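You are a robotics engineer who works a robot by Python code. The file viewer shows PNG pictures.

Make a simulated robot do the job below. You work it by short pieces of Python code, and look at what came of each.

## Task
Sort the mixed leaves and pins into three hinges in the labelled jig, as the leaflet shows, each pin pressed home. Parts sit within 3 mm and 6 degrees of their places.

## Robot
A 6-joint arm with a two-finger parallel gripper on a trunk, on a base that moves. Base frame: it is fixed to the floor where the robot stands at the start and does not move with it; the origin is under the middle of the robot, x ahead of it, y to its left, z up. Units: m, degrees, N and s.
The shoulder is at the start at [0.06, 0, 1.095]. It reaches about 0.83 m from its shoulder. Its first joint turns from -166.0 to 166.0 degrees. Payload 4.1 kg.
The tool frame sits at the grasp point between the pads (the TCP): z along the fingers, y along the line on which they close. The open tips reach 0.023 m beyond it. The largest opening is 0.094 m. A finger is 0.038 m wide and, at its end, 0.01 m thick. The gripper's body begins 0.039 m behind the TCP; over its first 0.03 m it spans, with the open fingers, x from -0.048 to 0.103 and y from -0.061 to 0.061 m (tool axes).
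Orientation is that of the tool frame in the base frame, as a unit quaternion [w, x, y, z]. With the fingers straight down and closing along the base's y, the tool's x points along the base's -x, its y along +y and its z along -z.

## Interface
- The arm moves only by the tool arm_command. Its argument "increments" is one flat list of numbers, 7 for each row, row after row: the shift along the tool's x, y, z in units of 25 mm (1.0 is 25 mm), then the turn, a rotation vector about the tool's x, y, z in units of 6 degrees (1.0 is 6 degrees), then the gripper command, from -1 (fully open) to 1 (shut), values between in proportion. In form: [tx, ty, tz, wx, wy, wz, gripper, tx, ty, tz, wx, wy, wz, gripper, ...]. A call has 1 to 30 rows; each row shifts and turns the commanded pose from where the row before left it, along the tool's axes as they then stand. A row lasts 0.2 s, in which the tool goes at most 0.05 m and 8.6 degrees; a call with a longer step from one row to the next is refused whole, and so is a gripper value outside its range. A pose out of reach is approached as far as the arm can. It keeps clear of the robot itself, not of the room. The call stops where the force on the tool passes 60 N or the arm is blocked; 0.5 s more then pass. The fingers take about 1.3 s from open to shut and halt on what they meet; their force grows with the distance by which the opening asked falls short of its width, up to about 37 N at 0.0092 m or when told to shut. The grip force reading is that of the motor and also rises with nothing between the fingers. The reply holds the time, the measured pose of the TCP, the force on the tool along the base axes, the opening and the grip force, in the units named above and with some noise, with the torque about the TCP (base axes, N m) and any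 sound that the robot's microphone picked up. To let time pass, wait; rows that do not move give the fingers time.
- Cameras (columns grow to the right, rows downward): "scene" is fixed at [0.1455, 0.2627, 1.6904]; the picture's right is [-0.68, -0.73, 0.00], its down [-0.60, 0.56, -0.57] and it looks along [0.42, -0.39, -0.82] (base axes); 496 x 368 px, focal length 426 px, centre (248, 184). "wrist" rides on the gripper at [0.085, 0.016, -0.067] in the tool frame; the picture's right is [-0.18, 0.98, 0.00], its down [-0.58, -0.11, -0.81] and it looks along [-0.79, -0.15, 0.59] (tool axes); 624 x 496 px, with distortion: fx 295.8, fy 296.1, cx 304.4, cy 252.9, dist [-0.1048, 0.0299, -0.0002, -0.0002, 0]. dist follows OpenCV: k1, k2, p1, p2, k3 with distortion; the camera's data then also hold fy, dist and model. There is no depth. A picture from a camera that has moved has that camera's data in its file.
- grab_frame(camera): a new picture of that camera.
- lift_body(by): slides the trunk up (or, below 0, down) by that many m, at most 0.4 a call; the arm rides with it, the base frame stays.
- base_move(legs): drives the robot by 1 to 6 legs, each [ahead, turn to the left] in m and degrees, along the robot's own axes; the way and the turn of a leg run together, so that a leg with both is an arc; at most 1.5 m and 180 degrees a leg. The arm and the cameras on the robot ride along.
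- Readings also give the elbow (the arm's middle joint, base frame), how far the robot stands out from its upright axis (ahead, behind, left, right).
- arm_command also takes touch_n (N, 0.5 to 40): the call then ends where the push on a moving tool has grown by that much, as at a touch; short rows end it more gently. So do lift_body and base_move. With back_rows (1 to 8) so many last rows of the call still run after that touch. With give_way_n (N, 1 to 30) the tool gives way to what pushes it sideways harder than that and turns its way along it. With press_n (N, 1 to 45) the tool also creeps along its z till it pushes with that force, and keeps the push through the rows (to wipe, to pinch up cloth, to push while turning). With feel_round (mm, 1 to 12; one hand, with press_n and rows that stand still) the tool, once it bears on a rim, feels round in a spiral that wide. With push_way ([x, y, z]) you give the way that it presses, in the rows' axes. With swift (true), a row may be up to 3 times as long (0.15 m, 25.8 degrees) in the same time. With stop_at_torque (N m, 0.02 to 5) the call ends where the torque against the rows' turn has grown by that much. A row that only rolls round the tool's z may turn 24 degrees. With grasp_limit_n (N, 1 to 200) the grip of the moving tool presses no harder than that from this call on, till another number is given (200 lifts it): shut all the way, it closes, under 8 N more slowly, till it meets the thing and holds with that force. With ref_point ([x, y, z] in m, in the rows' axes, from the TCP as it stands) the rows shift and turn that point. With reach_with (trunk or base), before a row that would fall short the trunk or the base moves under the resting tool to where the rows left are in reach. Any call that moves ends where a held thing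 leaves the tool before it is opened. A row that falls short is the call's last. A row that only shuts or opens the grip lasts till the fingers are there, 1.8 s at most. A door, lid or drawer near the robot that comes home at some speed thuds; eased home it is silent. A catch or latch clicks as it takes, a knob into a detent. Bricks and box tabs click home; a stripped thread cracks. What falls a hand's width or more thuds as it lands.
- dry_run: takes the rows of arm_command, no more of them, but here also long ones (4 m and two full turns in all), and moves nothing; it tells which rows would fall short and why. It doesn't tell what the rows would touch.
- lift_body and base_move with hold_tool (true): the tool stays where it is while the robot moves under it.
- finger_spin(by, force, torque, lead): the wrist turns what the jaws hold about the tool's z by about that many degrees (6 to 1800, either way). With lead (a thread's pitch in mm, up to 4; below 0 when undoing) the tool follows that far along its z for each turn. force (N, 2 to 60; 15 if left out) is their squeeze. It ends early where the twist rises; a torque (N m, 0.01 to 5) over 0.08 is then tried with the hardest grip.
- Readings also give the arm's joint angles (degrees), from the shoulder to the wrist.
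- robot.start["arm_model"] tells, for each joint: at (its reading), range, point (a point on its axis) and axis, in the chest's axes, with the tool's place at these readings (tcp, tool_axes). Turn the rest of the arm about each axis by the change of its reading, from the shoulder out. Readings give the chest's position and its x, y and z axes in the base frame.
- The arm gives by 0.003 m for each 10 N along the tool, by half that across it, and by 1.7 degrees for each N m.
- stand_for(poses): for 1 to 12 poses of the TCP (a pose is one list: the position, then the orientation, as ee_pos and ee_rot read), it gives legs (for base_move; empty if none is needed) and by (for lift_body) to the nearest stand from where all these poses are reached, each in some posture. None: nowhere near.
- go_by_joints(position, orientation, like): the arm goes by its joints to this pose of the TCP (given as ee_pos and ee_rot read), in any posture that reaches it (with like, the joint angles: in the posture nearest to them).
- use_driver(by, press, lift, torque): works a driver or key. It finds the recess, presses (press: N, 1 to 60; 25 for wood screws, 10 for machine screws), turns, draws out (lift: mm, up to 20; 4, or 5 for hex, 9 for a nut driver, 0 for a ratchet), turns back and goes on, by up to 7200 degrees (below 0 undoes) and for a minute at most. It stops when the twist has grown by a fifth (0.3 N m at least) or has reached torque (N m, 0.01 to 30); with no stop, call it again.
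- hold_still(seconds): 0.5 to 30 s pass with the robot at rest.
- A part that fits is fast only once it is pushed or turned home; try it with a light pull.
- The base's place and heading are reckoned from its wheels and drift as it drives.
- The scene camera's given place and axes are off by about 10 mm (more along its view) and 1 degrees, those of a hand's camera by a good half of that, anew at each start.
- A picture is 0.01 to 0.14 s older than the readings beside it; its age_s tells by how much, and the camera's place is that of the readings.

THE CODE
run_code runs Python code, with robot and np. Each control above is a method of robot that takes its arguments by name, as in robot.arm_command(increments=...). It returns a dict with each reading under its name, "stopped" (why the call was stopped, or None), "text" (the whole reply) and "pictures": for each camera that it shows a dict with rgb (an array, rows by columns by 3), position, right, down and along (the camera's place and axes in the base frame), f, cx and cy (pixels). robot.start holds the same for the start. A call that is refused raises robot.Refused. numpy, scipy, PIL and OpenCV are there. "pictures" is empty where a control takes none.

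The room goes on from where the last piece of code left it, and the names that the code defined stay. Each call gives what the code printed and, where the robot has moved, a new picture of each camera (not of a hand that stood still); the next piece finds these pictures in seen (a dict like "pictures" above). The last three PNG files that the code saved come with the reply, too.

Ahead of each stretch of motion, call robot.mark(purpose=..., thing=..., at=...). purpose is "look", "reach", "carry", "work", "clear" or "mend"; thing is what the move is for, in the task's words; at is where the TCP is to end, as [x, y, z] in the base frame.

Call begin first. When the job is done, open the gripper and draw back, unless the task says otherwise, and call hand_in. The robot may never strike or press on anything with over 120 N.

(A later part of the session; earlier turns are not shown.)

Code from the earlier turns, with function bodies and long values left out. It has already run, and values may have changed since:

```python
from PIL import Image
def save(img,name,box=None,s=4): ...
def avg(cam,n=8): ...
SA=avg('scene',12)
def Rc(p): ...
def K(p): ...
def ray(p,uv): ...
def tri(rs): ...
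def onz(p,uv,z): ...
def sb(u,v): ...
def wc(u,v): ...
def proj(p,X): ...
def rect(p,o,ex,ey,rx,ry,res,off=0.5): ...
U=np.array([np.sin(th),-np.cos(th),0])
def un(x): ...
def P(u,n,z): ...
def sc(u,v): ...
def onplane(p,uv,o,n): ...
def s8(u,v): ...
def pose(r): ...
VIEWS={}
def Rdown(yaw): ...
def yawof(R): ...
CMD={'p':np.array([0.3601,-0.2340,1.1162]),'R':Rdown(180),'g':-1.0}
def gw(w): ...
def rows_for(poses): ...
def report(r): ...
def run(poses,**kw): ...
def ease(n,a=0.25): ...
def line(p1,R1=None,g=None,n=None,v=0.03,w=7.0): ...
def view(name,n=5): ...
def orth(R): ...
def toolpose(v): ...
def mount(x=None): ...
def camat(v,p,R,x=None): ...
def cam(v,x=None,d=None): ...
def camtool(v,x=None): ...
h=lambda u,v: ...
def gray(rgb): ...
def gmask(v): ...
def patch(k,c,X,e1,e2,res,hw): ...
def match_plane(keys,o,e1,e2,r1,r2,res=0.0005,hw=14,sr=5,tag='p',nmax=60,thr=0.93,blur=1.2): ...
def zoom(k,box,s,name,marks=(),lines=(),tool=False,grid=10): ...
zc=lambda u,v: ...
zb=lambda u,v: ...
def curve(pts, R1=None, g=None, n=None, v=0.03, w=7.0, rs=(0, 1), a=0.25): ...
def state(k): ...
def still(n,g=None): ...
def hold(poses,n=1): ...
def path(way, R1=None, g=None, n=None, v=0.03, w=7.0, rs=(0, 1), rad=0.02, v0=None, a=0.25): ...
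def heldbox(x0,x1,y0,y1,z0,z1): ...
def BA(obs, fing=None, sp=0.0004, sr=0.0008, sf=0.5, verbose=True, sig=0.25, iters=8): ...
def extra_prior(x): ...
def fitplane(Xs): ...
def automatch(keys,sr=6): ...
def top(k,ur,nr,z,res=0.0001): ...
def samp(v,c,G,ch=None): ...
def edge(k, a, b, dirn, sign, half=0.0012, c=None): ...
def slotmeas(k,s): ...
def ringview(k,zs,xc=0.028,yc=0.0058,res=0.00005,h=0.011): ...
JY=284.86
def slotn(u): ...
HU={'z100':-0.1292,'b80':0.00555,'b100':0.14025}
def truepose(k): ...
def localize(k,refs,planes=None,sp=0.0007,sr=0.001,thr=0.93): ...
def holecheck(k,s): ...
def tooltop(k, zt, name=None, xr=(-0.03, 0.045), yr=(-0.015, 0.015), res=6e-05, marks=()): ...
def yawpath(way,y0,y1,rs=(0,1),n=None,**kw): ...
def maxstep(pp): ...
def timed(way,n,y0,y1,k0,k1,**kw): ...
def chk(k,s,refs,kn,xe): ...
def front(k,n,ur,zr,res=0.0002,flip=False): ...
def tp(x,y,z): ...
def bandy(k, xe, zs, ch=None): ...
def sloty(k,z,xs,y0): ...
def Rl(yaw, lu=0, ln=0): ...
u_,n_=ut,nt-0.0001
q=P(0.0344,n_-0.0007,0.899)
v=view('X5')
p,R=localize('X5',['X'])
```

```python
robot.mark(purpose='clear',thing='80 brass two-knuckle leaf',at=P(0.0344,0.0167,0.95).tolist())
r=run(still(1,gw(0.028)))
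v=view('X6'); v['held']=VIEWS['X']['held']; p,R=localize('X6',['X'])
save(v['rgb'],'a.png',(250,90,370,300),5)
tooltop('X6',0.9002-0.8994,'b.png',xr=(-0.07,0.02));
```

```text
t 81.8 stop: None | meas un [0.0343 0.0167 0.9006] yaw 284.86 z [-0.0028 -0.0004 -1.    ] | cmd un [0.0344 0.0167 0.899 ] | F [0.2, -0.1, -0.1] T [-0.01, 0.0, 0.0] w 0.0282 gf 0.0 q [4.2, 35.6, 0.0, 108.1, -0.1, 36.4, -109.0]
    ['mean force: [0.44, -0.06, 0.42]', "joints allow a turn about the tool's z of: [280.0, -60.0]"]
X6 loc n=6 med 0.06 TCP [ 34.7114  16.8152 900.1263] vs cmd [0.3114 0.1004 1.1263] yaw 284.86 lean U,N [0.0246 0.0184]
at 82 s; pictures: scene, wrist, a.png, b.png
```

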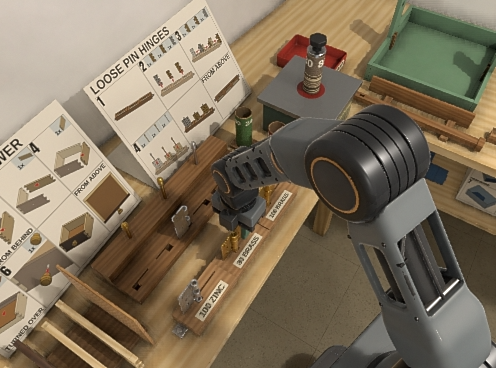

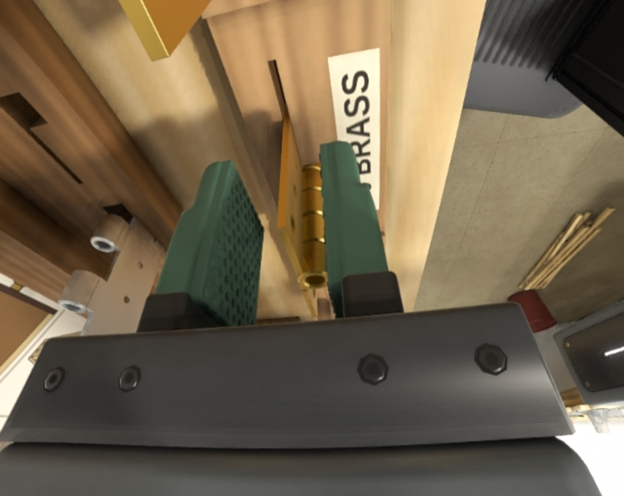

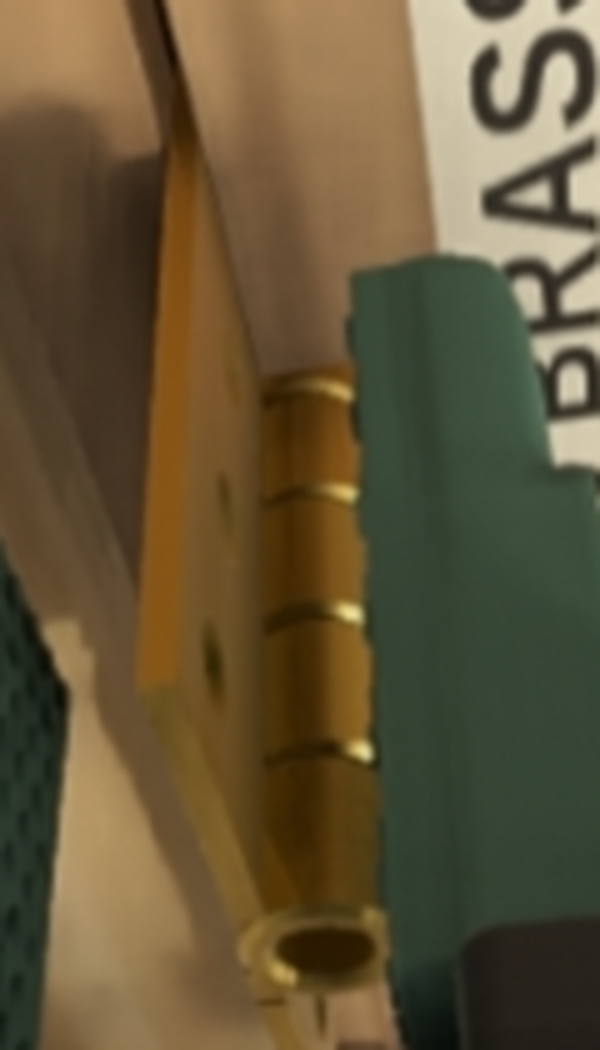

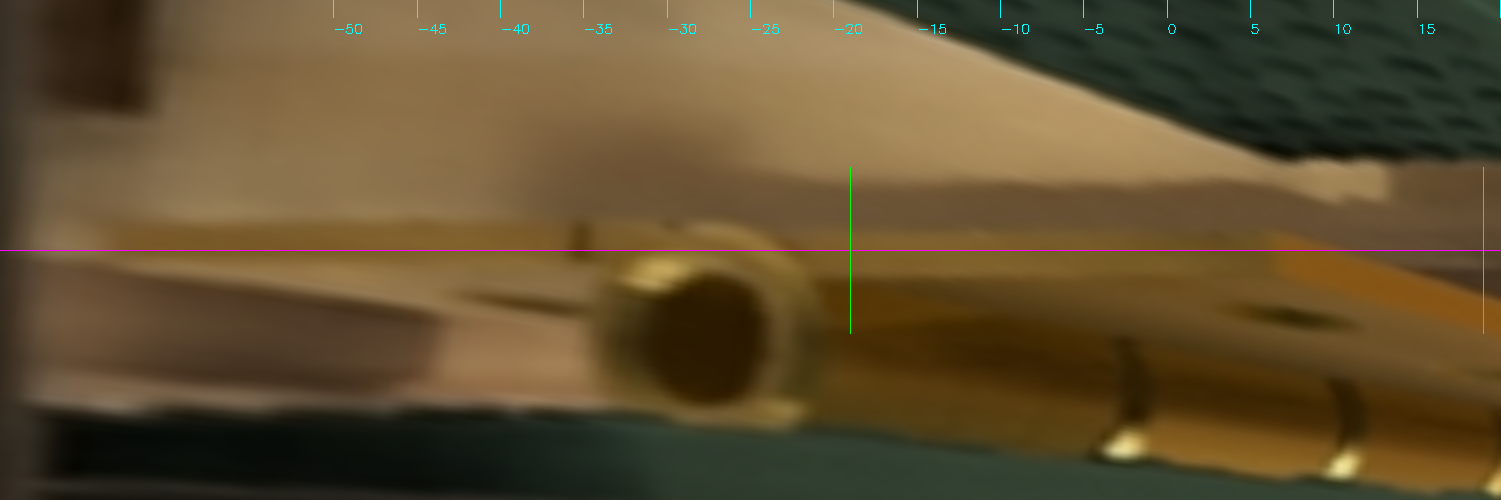

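```python
robot.mark(purpose='reach',thing='100 zinc two-knuckle leaf',at=P(-0.027,0.1307,0.915).tolist())
pp=path([P(0.0344,0.0167,0.952),P(-0.027,0.1307,0.968),P(-0.027,0.1307,0.9145)],Rdown(284.9),g=gw(0.032),v=0.028,rad=0.016,a=0.3)
for q in pp: print(un(q[0]))
r=run(hold(pp,1))
v=view('Y'); state('Y'); v['held']=heldbox(-.015,.037,-.016,.003,-.008,.09); p,R=localize('Y',['I','E','C'],thr=0.9)
Image.fromarray(np.vstack([tooltop('Y',p[2]-0.9195,None,xr=(-0.03,0.055)),tooltop('Y',p[2]-0.8335,None,xr=(-0.03,0.055))])).save('b.png')
```

```text
[0.0344 0.0167 0.9081]
[0.0344 0.0167 0.9265]
[0.03   0.0248 0.9497]
[0.0171 0.0488 0.9565]
[0.0038 0.0735 0.96  ]
[-0.0095  0.0981  0.9634]
[-0.0227  0.1227  0.9653]
[-0.027   0.1307  0.9416]
[-0.027   0.1307  0.9233]
[-0.027   0.1307  0.9145]
t 84.3 stop: None | meas un [-0.0267  0.1311  0.9169] yaw 284.86 z [-0.0028 -0.0004 -1.    ] | cmd un [-0.027   0.1307  0.9145] | F [-0.1, -1.1, -0.1] T [0.0, -0.03, 0.0] w 0.0324 gf 0.0 q [-6.1, 47.2, 0.0, 82.4, -0.1, 50.5, -98.8]
    ["joints allow a turn about the tool's z of: [270.0, -70.0]"]
Y FK [-0.0278  0.1314  0.9162] err [-0.7845  0.6945  1.7059] yaw 284.87 z.U,N deg [ 0.056  -0.0413]
Y loc n=62 med 0.14 TCP [-27.0215 131.6546 915.9066] vs cmd [-0.0215  0.9546  1.4066] yaw 284.96 lean U,N [ 0.0797 -0.0031]
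at 84 s; pictures: scene, wrist, b.png
```

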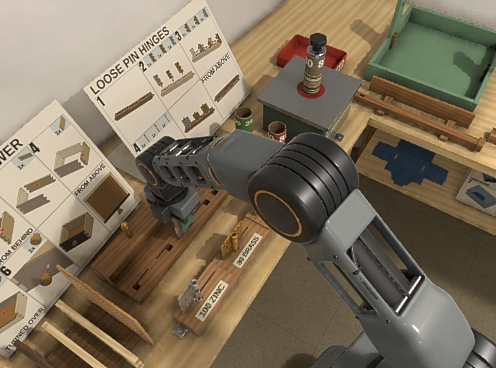

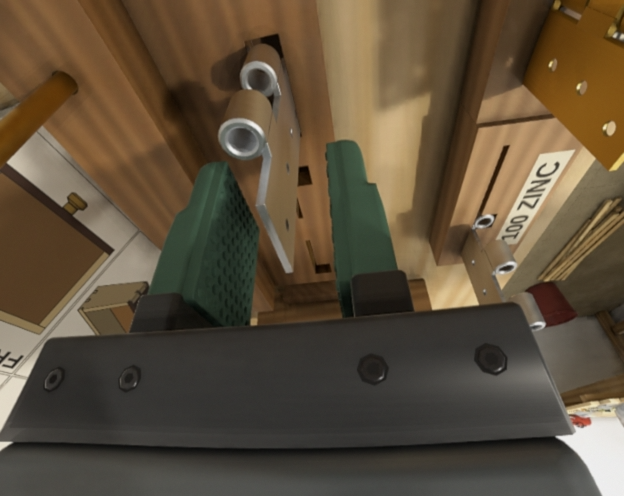

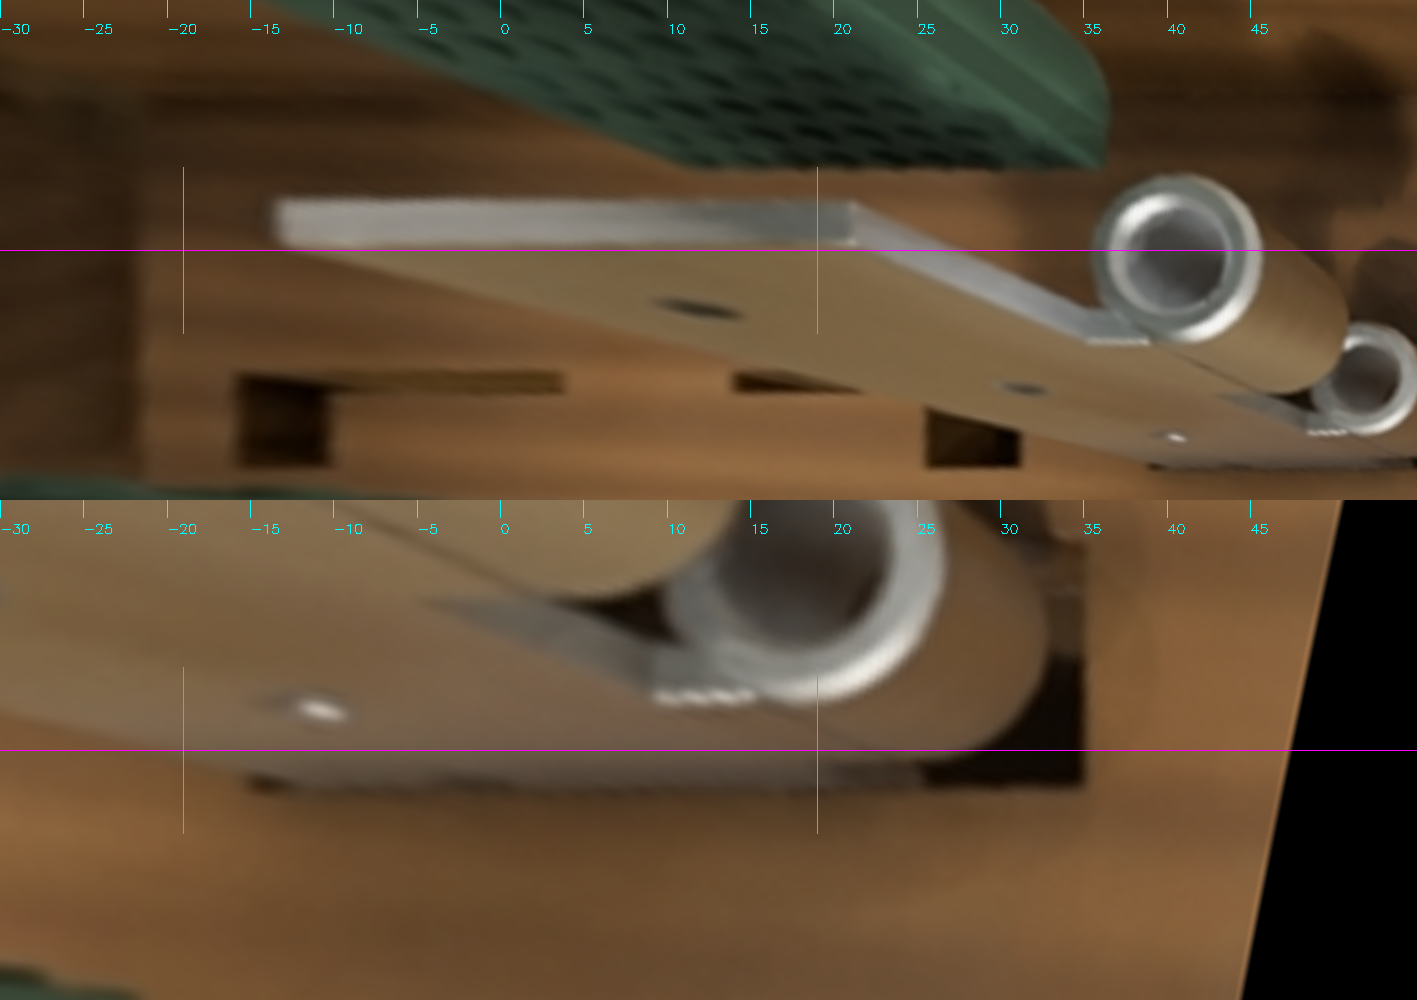

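```python
q=P(-0.0277,0.1301,0.9145)
r=run([(q,Rdown(285.0),gw(0.02))]+[(q,Rdown(285.0),1.0)]*3)
v=view('Z'); v['held']=VIEWS['Y']['held']; p,R=localize('Z',['Y'],thr=0.9)
zt=p[2]-0.9194
Image.fromarray(ringview('Z',[zt+0.0205,zt+.0605,p[2]-0.8335],yc=-0.0058)).save('a.png')
```

```text
t 85.5 stop: None | meas un [-0.0277  0.1298  0.9169] yaw 284.86 z [ 0. -0. -1.] | cmd un [-0.0277  0.1301  0.9145] | F [0.5, 0.2, -0.2] T [0.01, -0.06, 0.0] w 0.0022 gf 37.5 q [-6.1, 47.0, 0.0, 82.8, -0.1, 50.2, -98.8]
    ['mean force: [0.65, -0.17, -0.39]', "joints allow a turn about the tool's z of: [270.0, -70.0]"]
Z loc n=42 med 0.07 TCP [-27.2062 130.3678 916.0951] vs cmd [0.4938 0.2678 1.5951] yaw 284.96 lean U,N [0.0655 0.1558]
at 86 s; pictures: scene, wrist, a.png
```

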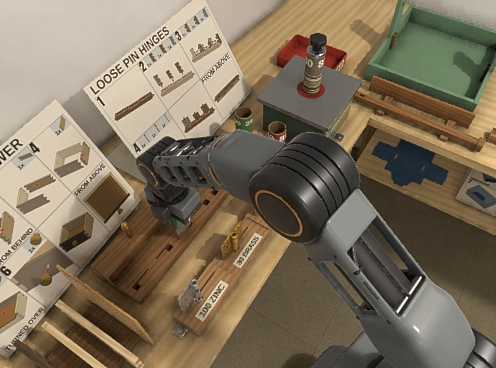

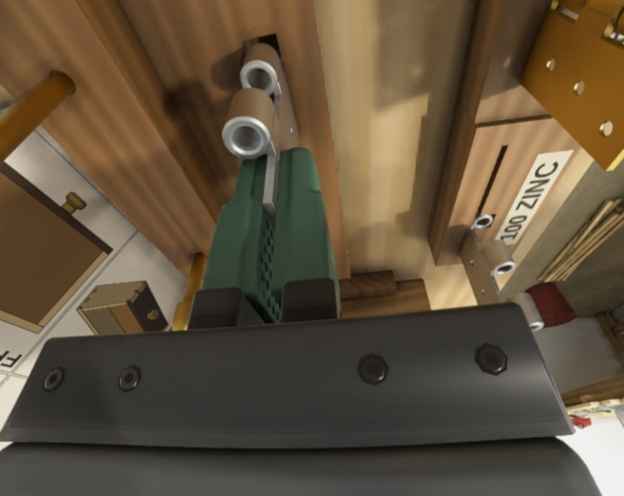

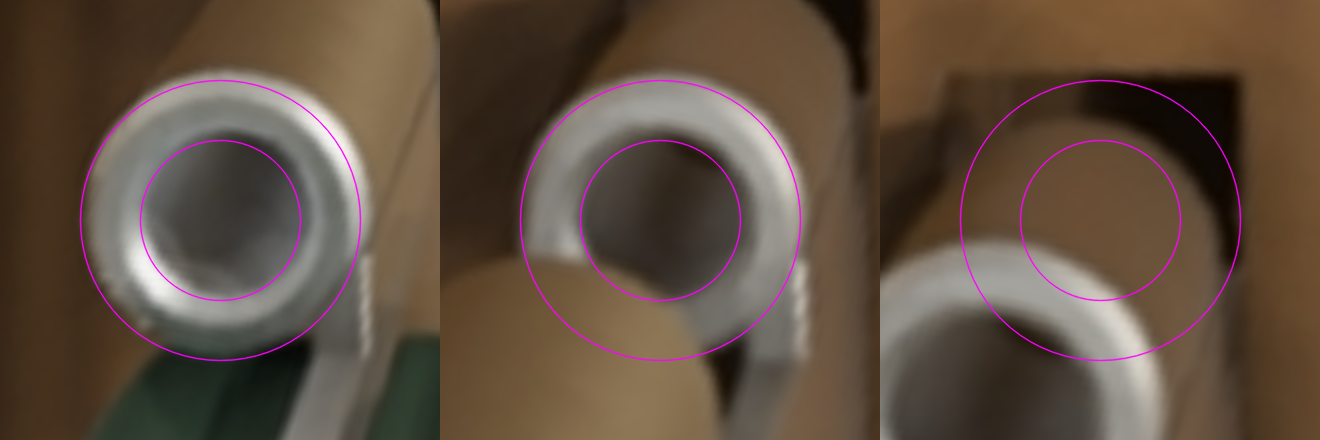

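```python
x_,e=tri([ray(cam('I'),h(1108,545)),ray(cam('J'),(456,256)),ray(cam('Y'),(424,279)),ray(cam('B'),h(880,675))]); print('panel foot',un(x_),np.array(e)*1e3)
for uv in [sc(462,1030),sc(440,985),sc(300,870),sc(175,797)]:
    print([un(onplane(SA,uv,P(u,0,0),U)) for u in(un(x_)[0]-0.004,)])
ax=0.0283; ut=HU['z100']+ax+0.0185; nt=slotn(ut)
pp=timed([P(-0.0277,0.1301,0.962),P(-0.04,0.085,0.962),P(ut+0.002,0.072,0.96),P(ut,nt,0.953),P(ut,nt,0.9375)],30,285.0,JY-180,3,26,rad=0.015,a=0.1)
# quicker lift, slower through the turn
way=[P(-0.0277,0.1301,z) for z in(0.9195,0.929,0.942)]
CMDs=dict(CMD); CMD['p']=way[-1]
mid=path([P(-0.0277,0.1301,0.962),P(-0.04,0.085,0.962),P(ut+0.002,0.072,0.96),P(ut,nt,0.953),P(ut,nt,0.9375)],n=26,rad=0.015,a=0.15)
CMD.update(CMDs)
s=np.r_[ease(23,0.08),1,1,1]
pp=[(q,Rdown(285.0),1.0) for q in way]+[(m[0],Rdown(285+(JY-180-285)*a),1.0) for m,a in zip(mid,s)]
pp=hold(pp,1)
print(maxstep(pp)); print(robot.dry_run(increments=rows_for(pp))['text'])
for q in pp: print(un(q[0]),round(yawof(q[1])))
```

```text
panel foot [-0.2376  0.0363  0.8198] [0.6134 0.8756 1.0852 0.3241]
[array([-0.2416,  0.0713,  0.672 ])]
[array([-0.2416,  0.055 ,  0.8228])]
[array([-0.2416,  0.1525,  0.897 ])]
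[array([-0.2416,  0.2957,  0.8385])]
(np.float64(12.9999999999999), np.float64(8.31272415173189), 30)
every row is in reach
[-0.0277  0.1301  0.9195] 285
[-0.0277  0.1301  0.929 ] 285
[-0.0277  0.1301  0.942 ] 285
[-0.0277  0.1301  0.944 ] 281
[-0.0277  0.1301  0.9478] 274
[-0.0277  0.13    0.9535] 265
[-0.0288  0.1259  0.9587] 257
[-0.0306  0.1195  0.961 ] 249
[-0.0324  0.1128  0.9618] 240
[-0.0343  0.106   0.962 ] 232
[-0.0361  0.0992  0.962 ] 224
[-0.039   0.0928  0.9619] 216
[-0.0435  0.0875  0.9618] 207
[-0.0492  0.0833  0.9615] 199
[-0.0555  0.0802  0.9612] 191
[-0.0621  0.0779  0.9609] 182
[-0.0687  0.0755  0.9605] 174
[-0.0741  0.0711  0.9599] 166
[-0.0777  0.0651  0.9591] 157
[-0.0798  0.0585  0.9583] 149
[-0.0809  0.0516  0.9574] 141
[-0.0814  0.0446  0.9565] 132
[-0.0817  0.0376  0.9556] 124
[-0.0819  0.0307  0.9546] 116
[-0.0822  0.0239  0.9528] 108
[-0.0824  0.0186  0.9485] 105
[-0.0824  0.0179  0.9431] 105
[-0.0824  0.0179  0.9394] 105
[-0.0824  0.0179  0.9375] 105
[-0.0824  0.0179  0.9375] 105
at 86 s; pictures: scene, wrist
```

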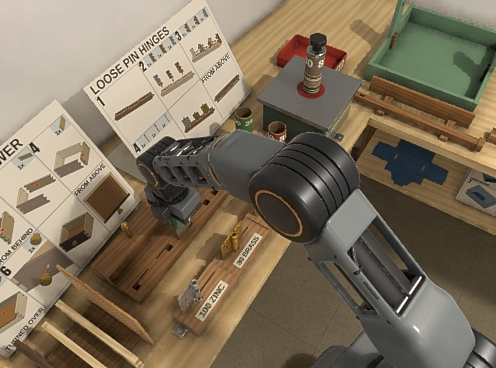

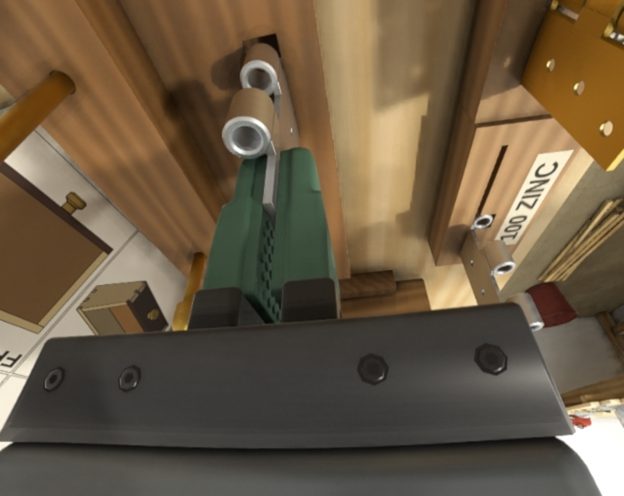

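```python
robot.mark(purpose='carry',thing='100 zinc two-knuckle leaf',at=P(ut,nt,0.916).tolist())
r=run(pp)
v=view('AA'); state('AA'); v['held']=heldbox(-.015,.037,-.016,.003,-.008,.098)
save(v['rgb'],'a.png',None,2.5)
Image.fromarray(np.vstack([tooltop('AA',0.0967,None,xr=(-0.03,0.055)),tooltop('AA',0.9388-0.8372,None,xr=(-0.03,0.055))])).save('b.png')
```

```text
t 91.7 stop: None | meas un [-0.0815  0.0175  0.9396] yaw 104.86 z [-0.0028 -0.0004 -1.    ] | cmd un [-0.0824  0.0179  0.9375] | F [0.4, 0.5, -0.2] T [0.0, 0.02, -0.03] w 0.0022 gf 37.5 q [-11.2, 27.5, 0.0, 113.4, -0.2, 39.2, 86.4]
    ["joints allow a turn about the tool's z of: [80.0, -260.0]"]
AA FK [-0.084   0.0163  0.9387] err [-1.6067 -1.6057  1.1941] yaw 104.94 z.U,N deg [ 0.1745 -0.1298]
at 92 s; pictures: scene, wrist, a.png, b.png
```

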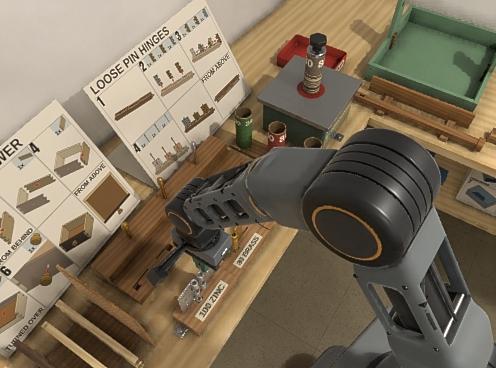

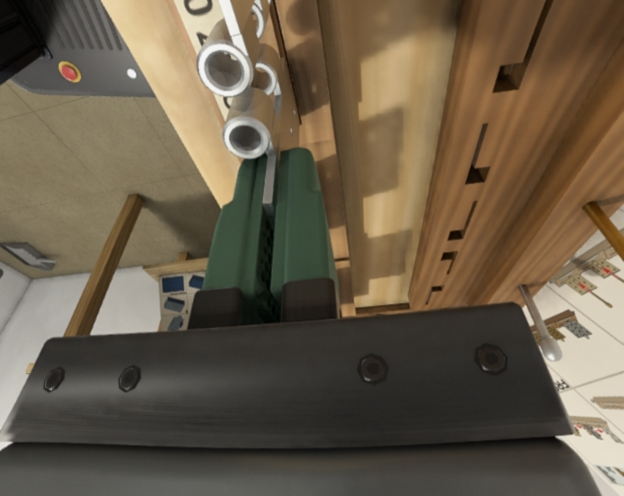

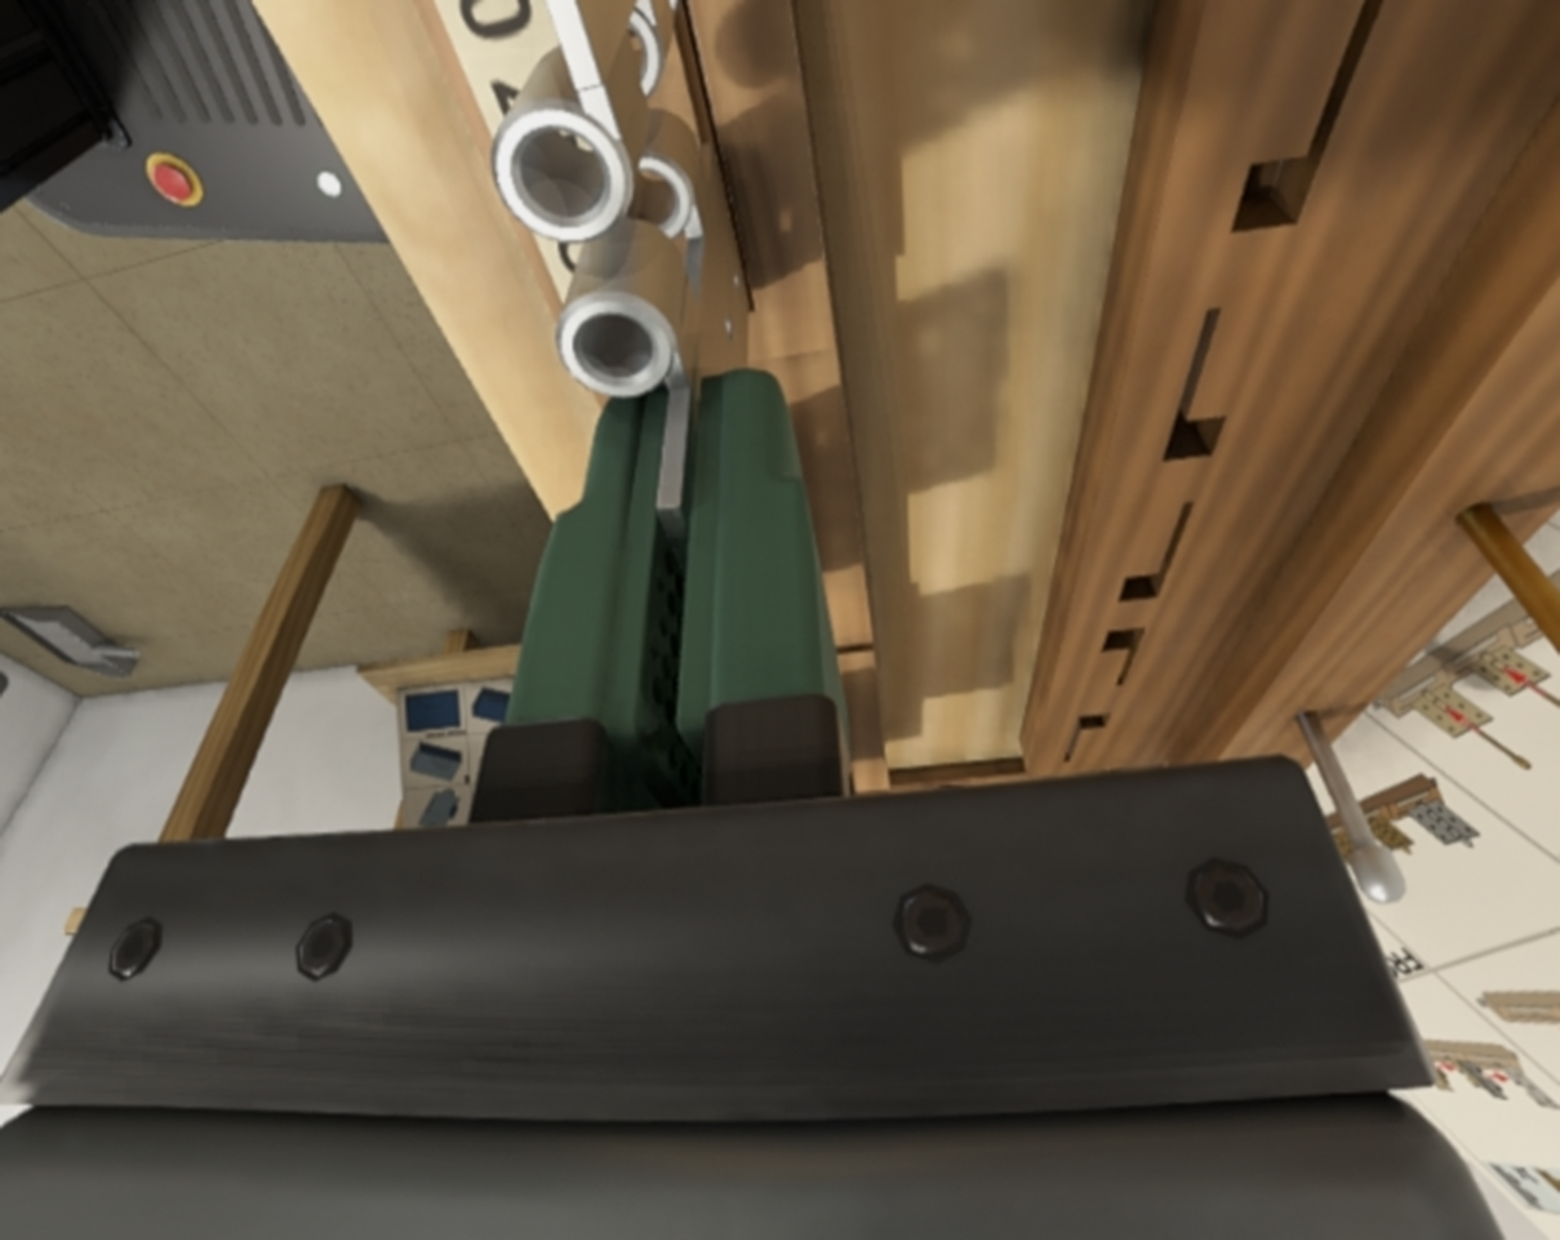

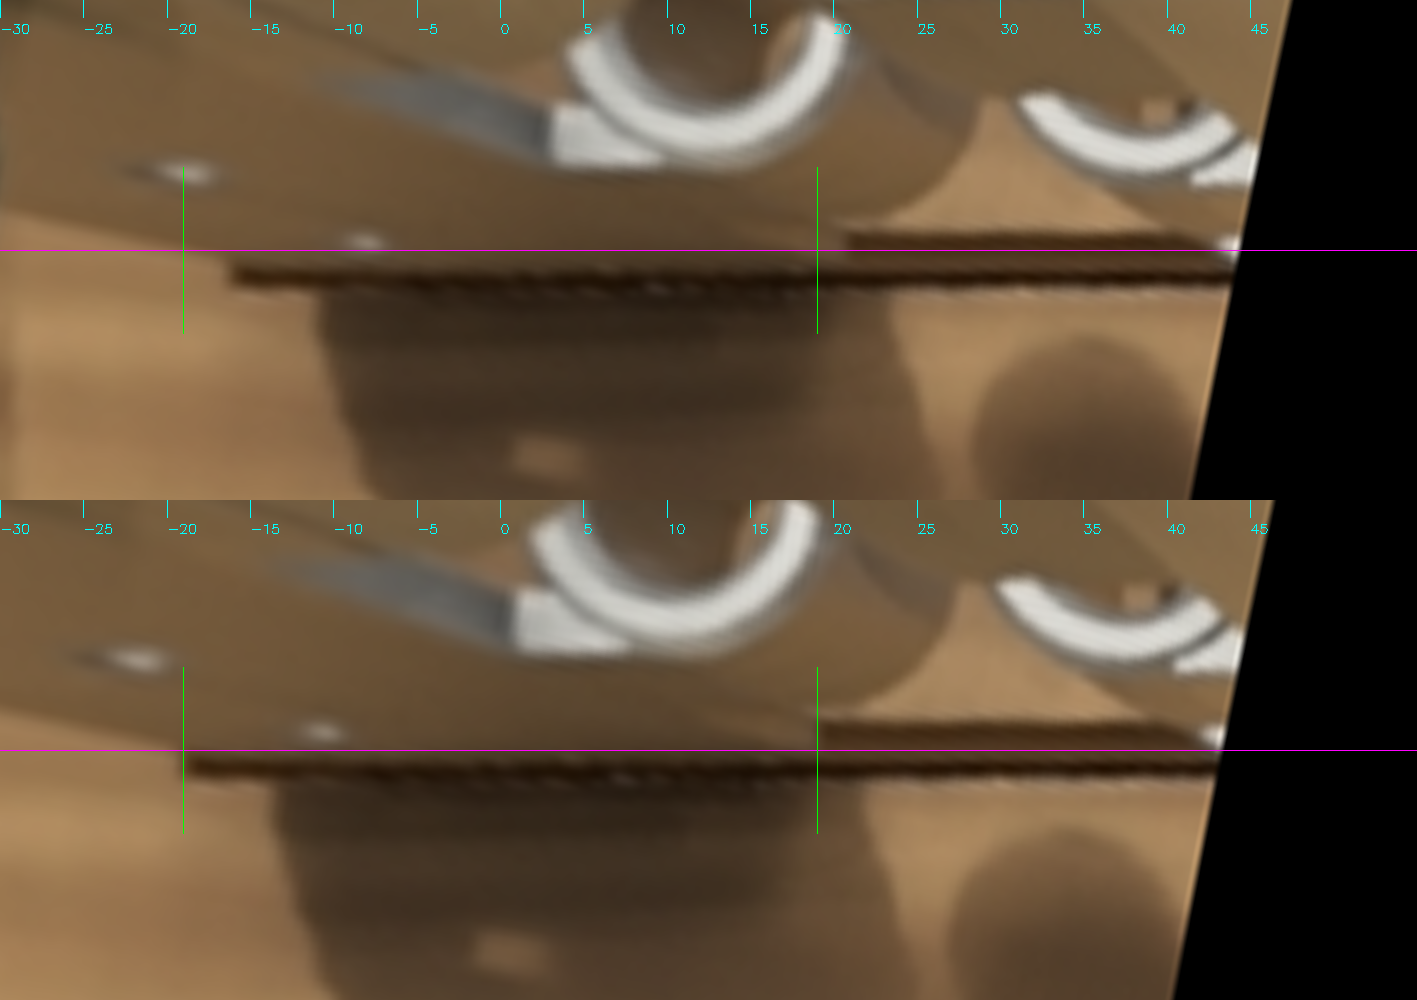

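```python
sloty('AA',0.9388-0.8372,[(0.024,0.036)],0)
u_,n_=ut,nt-0.0001
pp=[(P(u_,n_,z),CMD['R'],1.0) for z in (0.9357,0.9336,0.9315,0.929,0.9255,0.9215,0.918,0.9158,0.9146,0.914)]
r=run(pp,touch_n=4)
v=view('AB'); v['held']=VIEWS['AA']['held']; state('AB')
sloty('AB',0.916-0.8372,[(0.024,0.036)],0)
save(v['rgb'],'a.png',(190,0,330,200),6)
```

```text
x 0.024 0.036 back -1.75 front 1.64 mid -0.05
t 93.9 stop: None | meas un [-0.0832  0.0161  0.9164] yaw 104.86 z [ 0.0004 -0.0028 -1.    ] | cmd un [-0.0824  0.0178  0.914 ] | F [-0.6, -1.2, 0.9] T [-0.02, 0.01, -0.01] w 0.0022 gf 36.9 q [-11.2, 30.5, 0.0, 113.6, -0.3, 35.8, 86.5]
    ["joints allow a turn about the tool's z of: [80.0, -260.0]"]
AB FK [-0.0811  0.0164  0.9162] err [ 1.3022 -1.3459  2.1541] yaw 104.90 z.U,N deg [ 0.1596 -0.0656]
x 0.024 0.036 back -2.07 front 1.61 mid -0.23
at 94 s; pictures: scene, wrist, a.png
```

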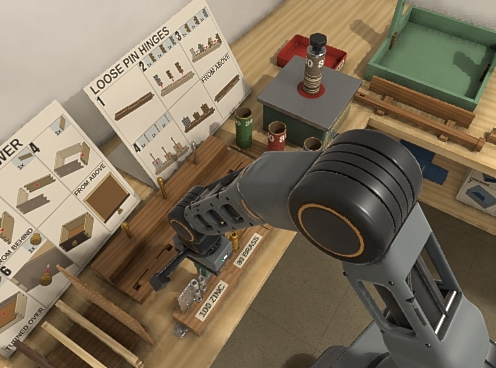

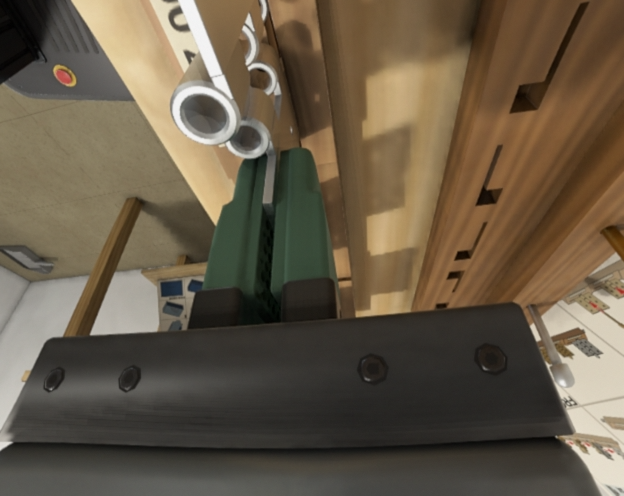

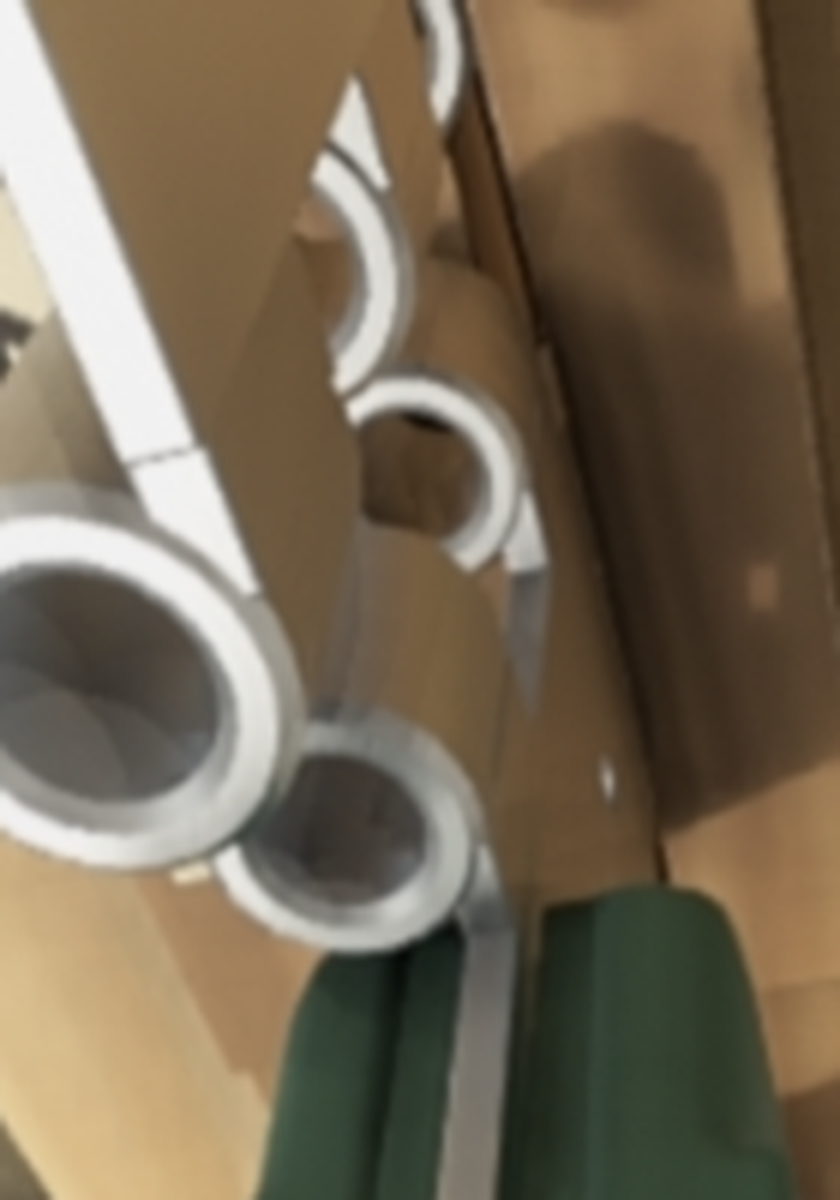

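```python
Image.fromarray(np.hstack([ringview('AB',[-0.0033,0.0367],xc=0.047,yc=-0.0058),ringview('AB',[0.0172,0.0572],xc=0.0283,yc=-0.0058)])).save('a.png')
```

```text
at 94 s; pictures: a.png
```

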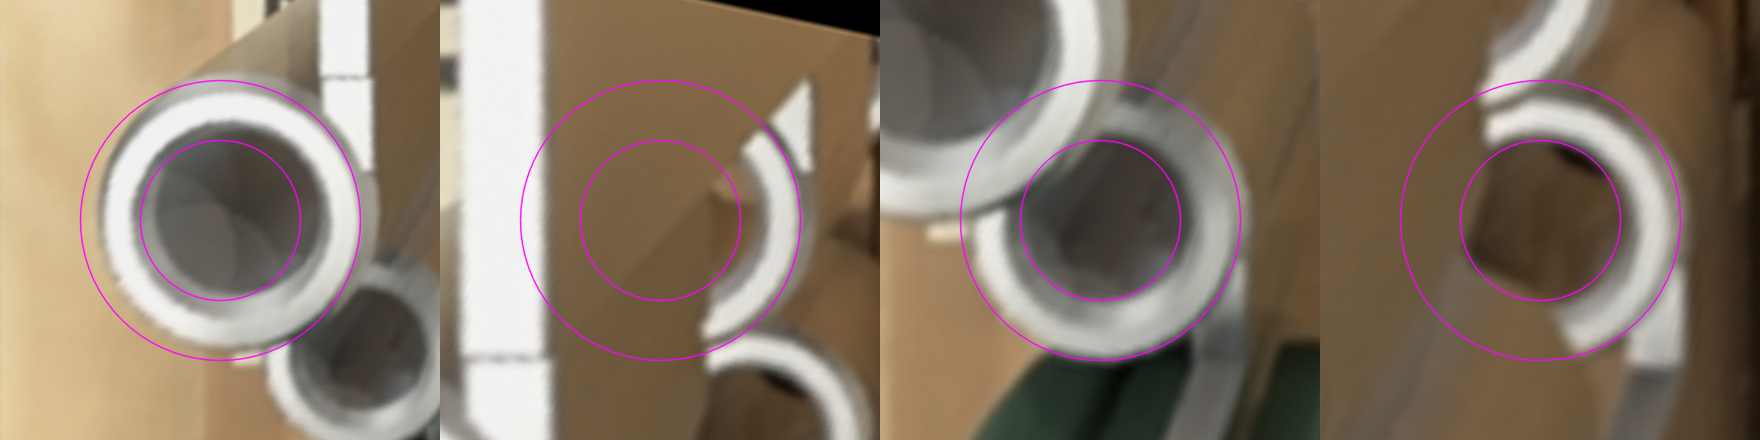

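```python
robot.mark(purpose='work',thing='slide the 100 zinc second leaf into the knuckles',at=P(ut-0.0195,nt,0.916).tolist())
n_=nt-0.0005
pp=[(P(ut-d,n_,0.9145),CMD['R'],1.0) for d in (0.001,0.0028,0.0048,0.007,0.0095,0.012,0.0148,0.017,0.0186,0.0195,0.0195)]
r=run(pp,touch_n=5)
v=view('AC'); v['held']=VIEWS['AA']['held']; state('AC')
save(v['rgb'],'a.png',(190,20,330,240),6)
Image.fromarray(np.vstack([tooltop('AC',-0.0033,None,xr=(0.01,0.07)),tooltop('AC',0.0788,None,xr=(-0.03,0.03))])).save('b.png')
```

```text
t 96.3 stop: None | meas un [-0.1011  0.0172  0.9151] yaw 104.95 z [ 0.0048 -0.0037 -1.    ] | cmd un [-0.1019  0.0174  0.9145] | F [1.5, -0.7, 0.4] T [-0.07, -0.09, -0.01] w 0.0022 gf 36.9 q [-13.9, 30.3, 0.0, 114.0, -0.4, 35.5, 89.3]
    ["joints allow a turn about the tool's z of: [80.0, -260.0]"]
AC FK [-0.1031  0.0169  0.9164] err [-1.1961 -0.442   1.91  ] yaw 104.93 z.U,N deg [0.2353 0.1376]
at 96 s; pictures: scene, wrist, a.png, b.png
```

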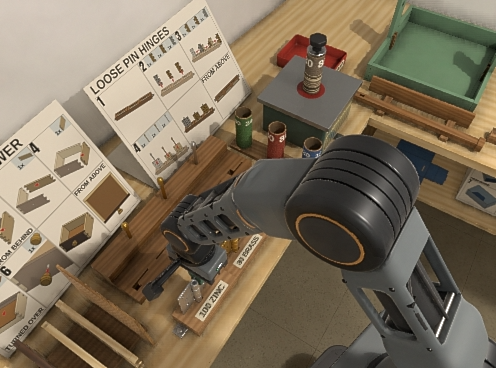

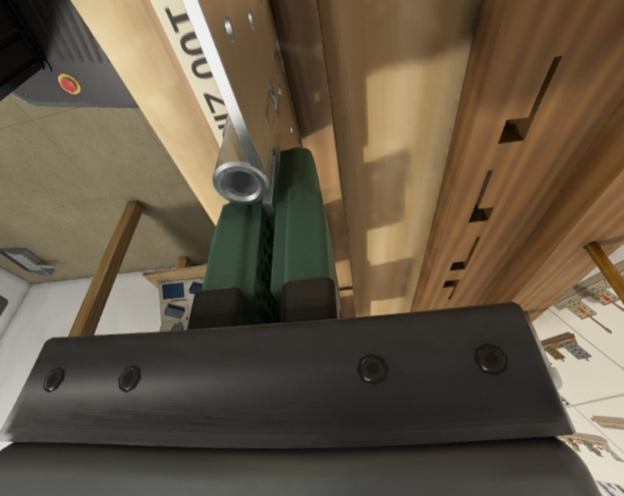

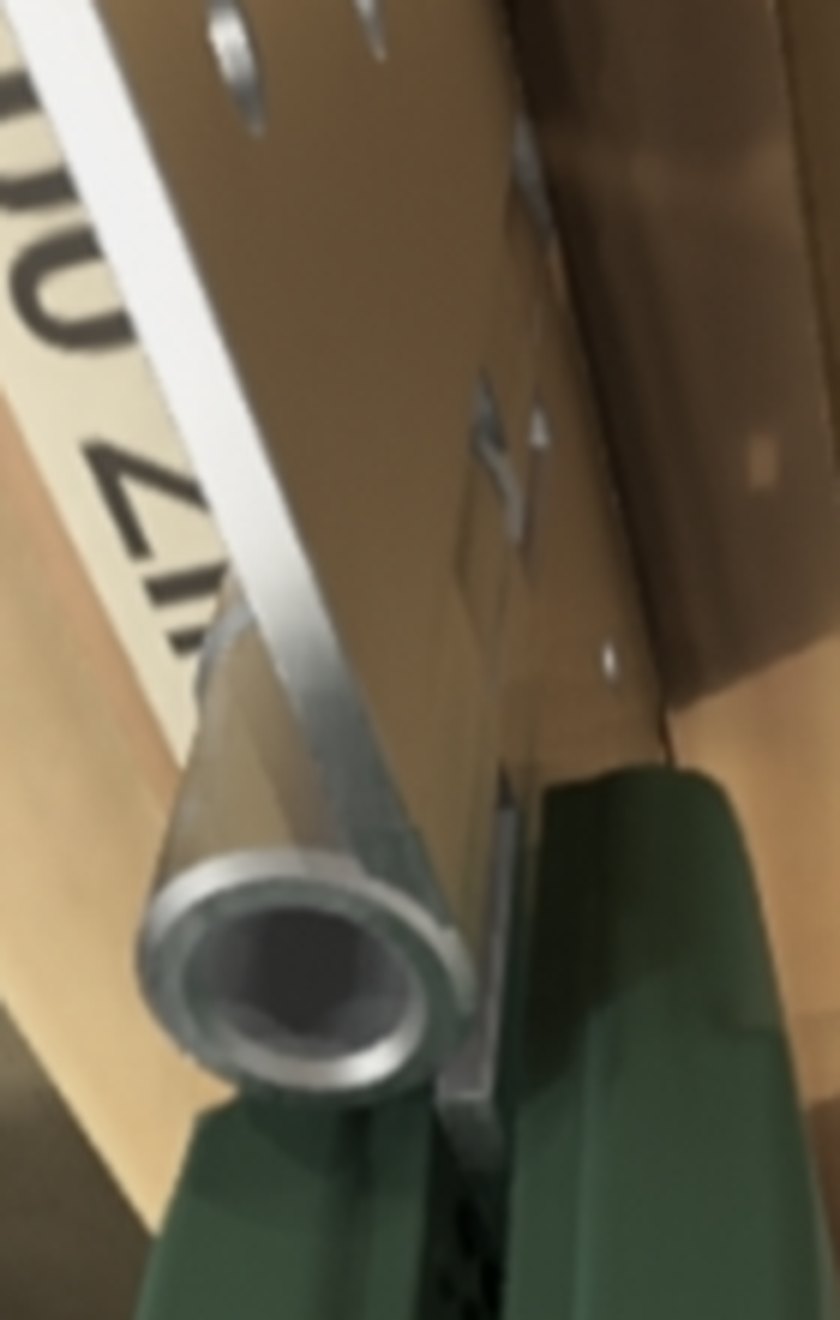

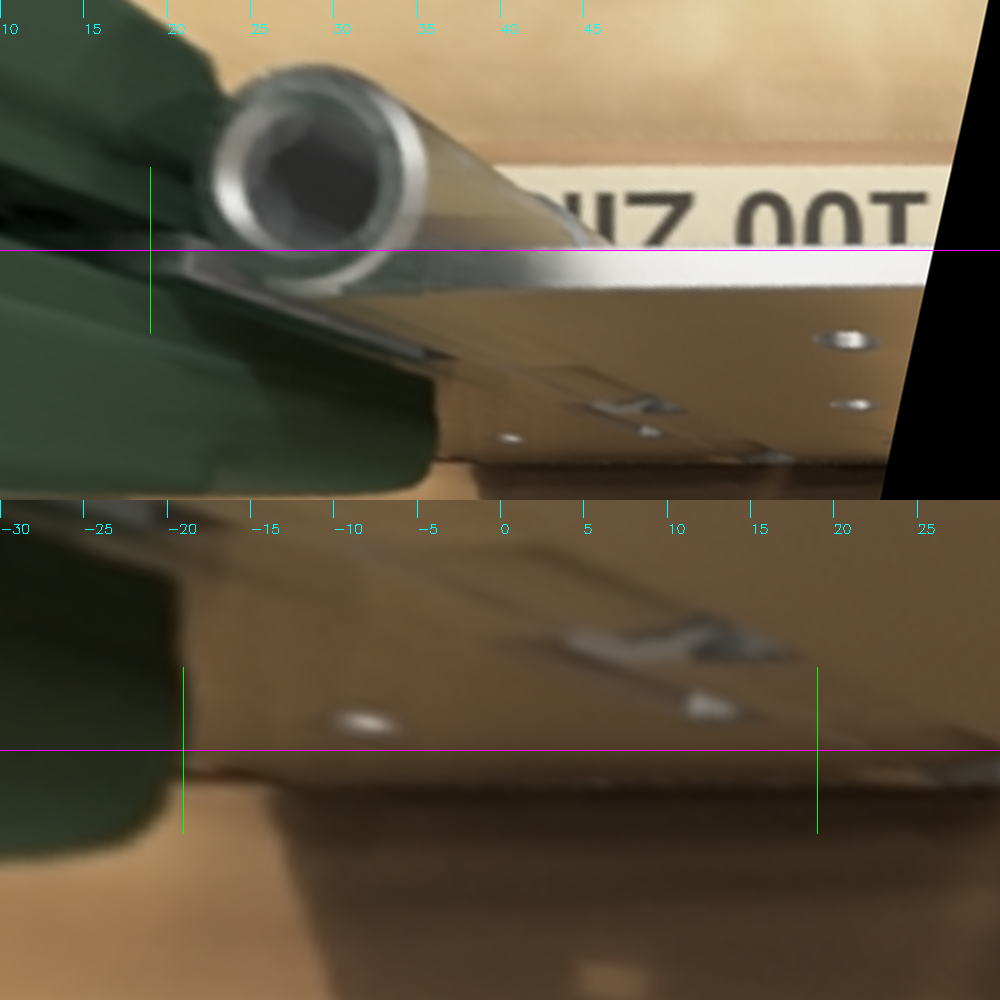

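```python
q=P(ut-0.0199,n_+0.0005,0.9145)
r=run([(q,Rl(JY-180,0,-0.35),1.0)]*3)
v=view('AD'); v['held']=VIEWS['AA']['held']; state('AD')
Image.fromarray(np.vstack([tooltop('AD',-0.0033,None,xr=(0.01,0.07)),tooltop('AD',0.0788,None,xr=(-0.03,0.03))])).save('b.png')
```

```text
t 97.0 stop: None | meas un [-0.1014  0.0173  0.9151] yaw 104.95 z [ 0.002 -0.004 -1.   ] | cmd un [-0.1023  0.0179  0.9145] | F [1.9, 0.1, 0.3] T [-0.03, -0.09, -0.03] w 0.0022 gf 37.0 q [-13.9, 30.3, 0.0, 113.9, -0.3, 35.6, 89.2]
    ['mean force: [1.29, -0.62, 0.07]', "joints allow a turn about the tool's z of: [80.0, -260.0]"]
AD FK [-0.1033  0.0171  0.9164] err [-1.0002 -0.7988  1.8544] yaw 104.94 z.U,N deg [0.18  0.042]
at 97 s; pictures: scene, wrist, b.png
```

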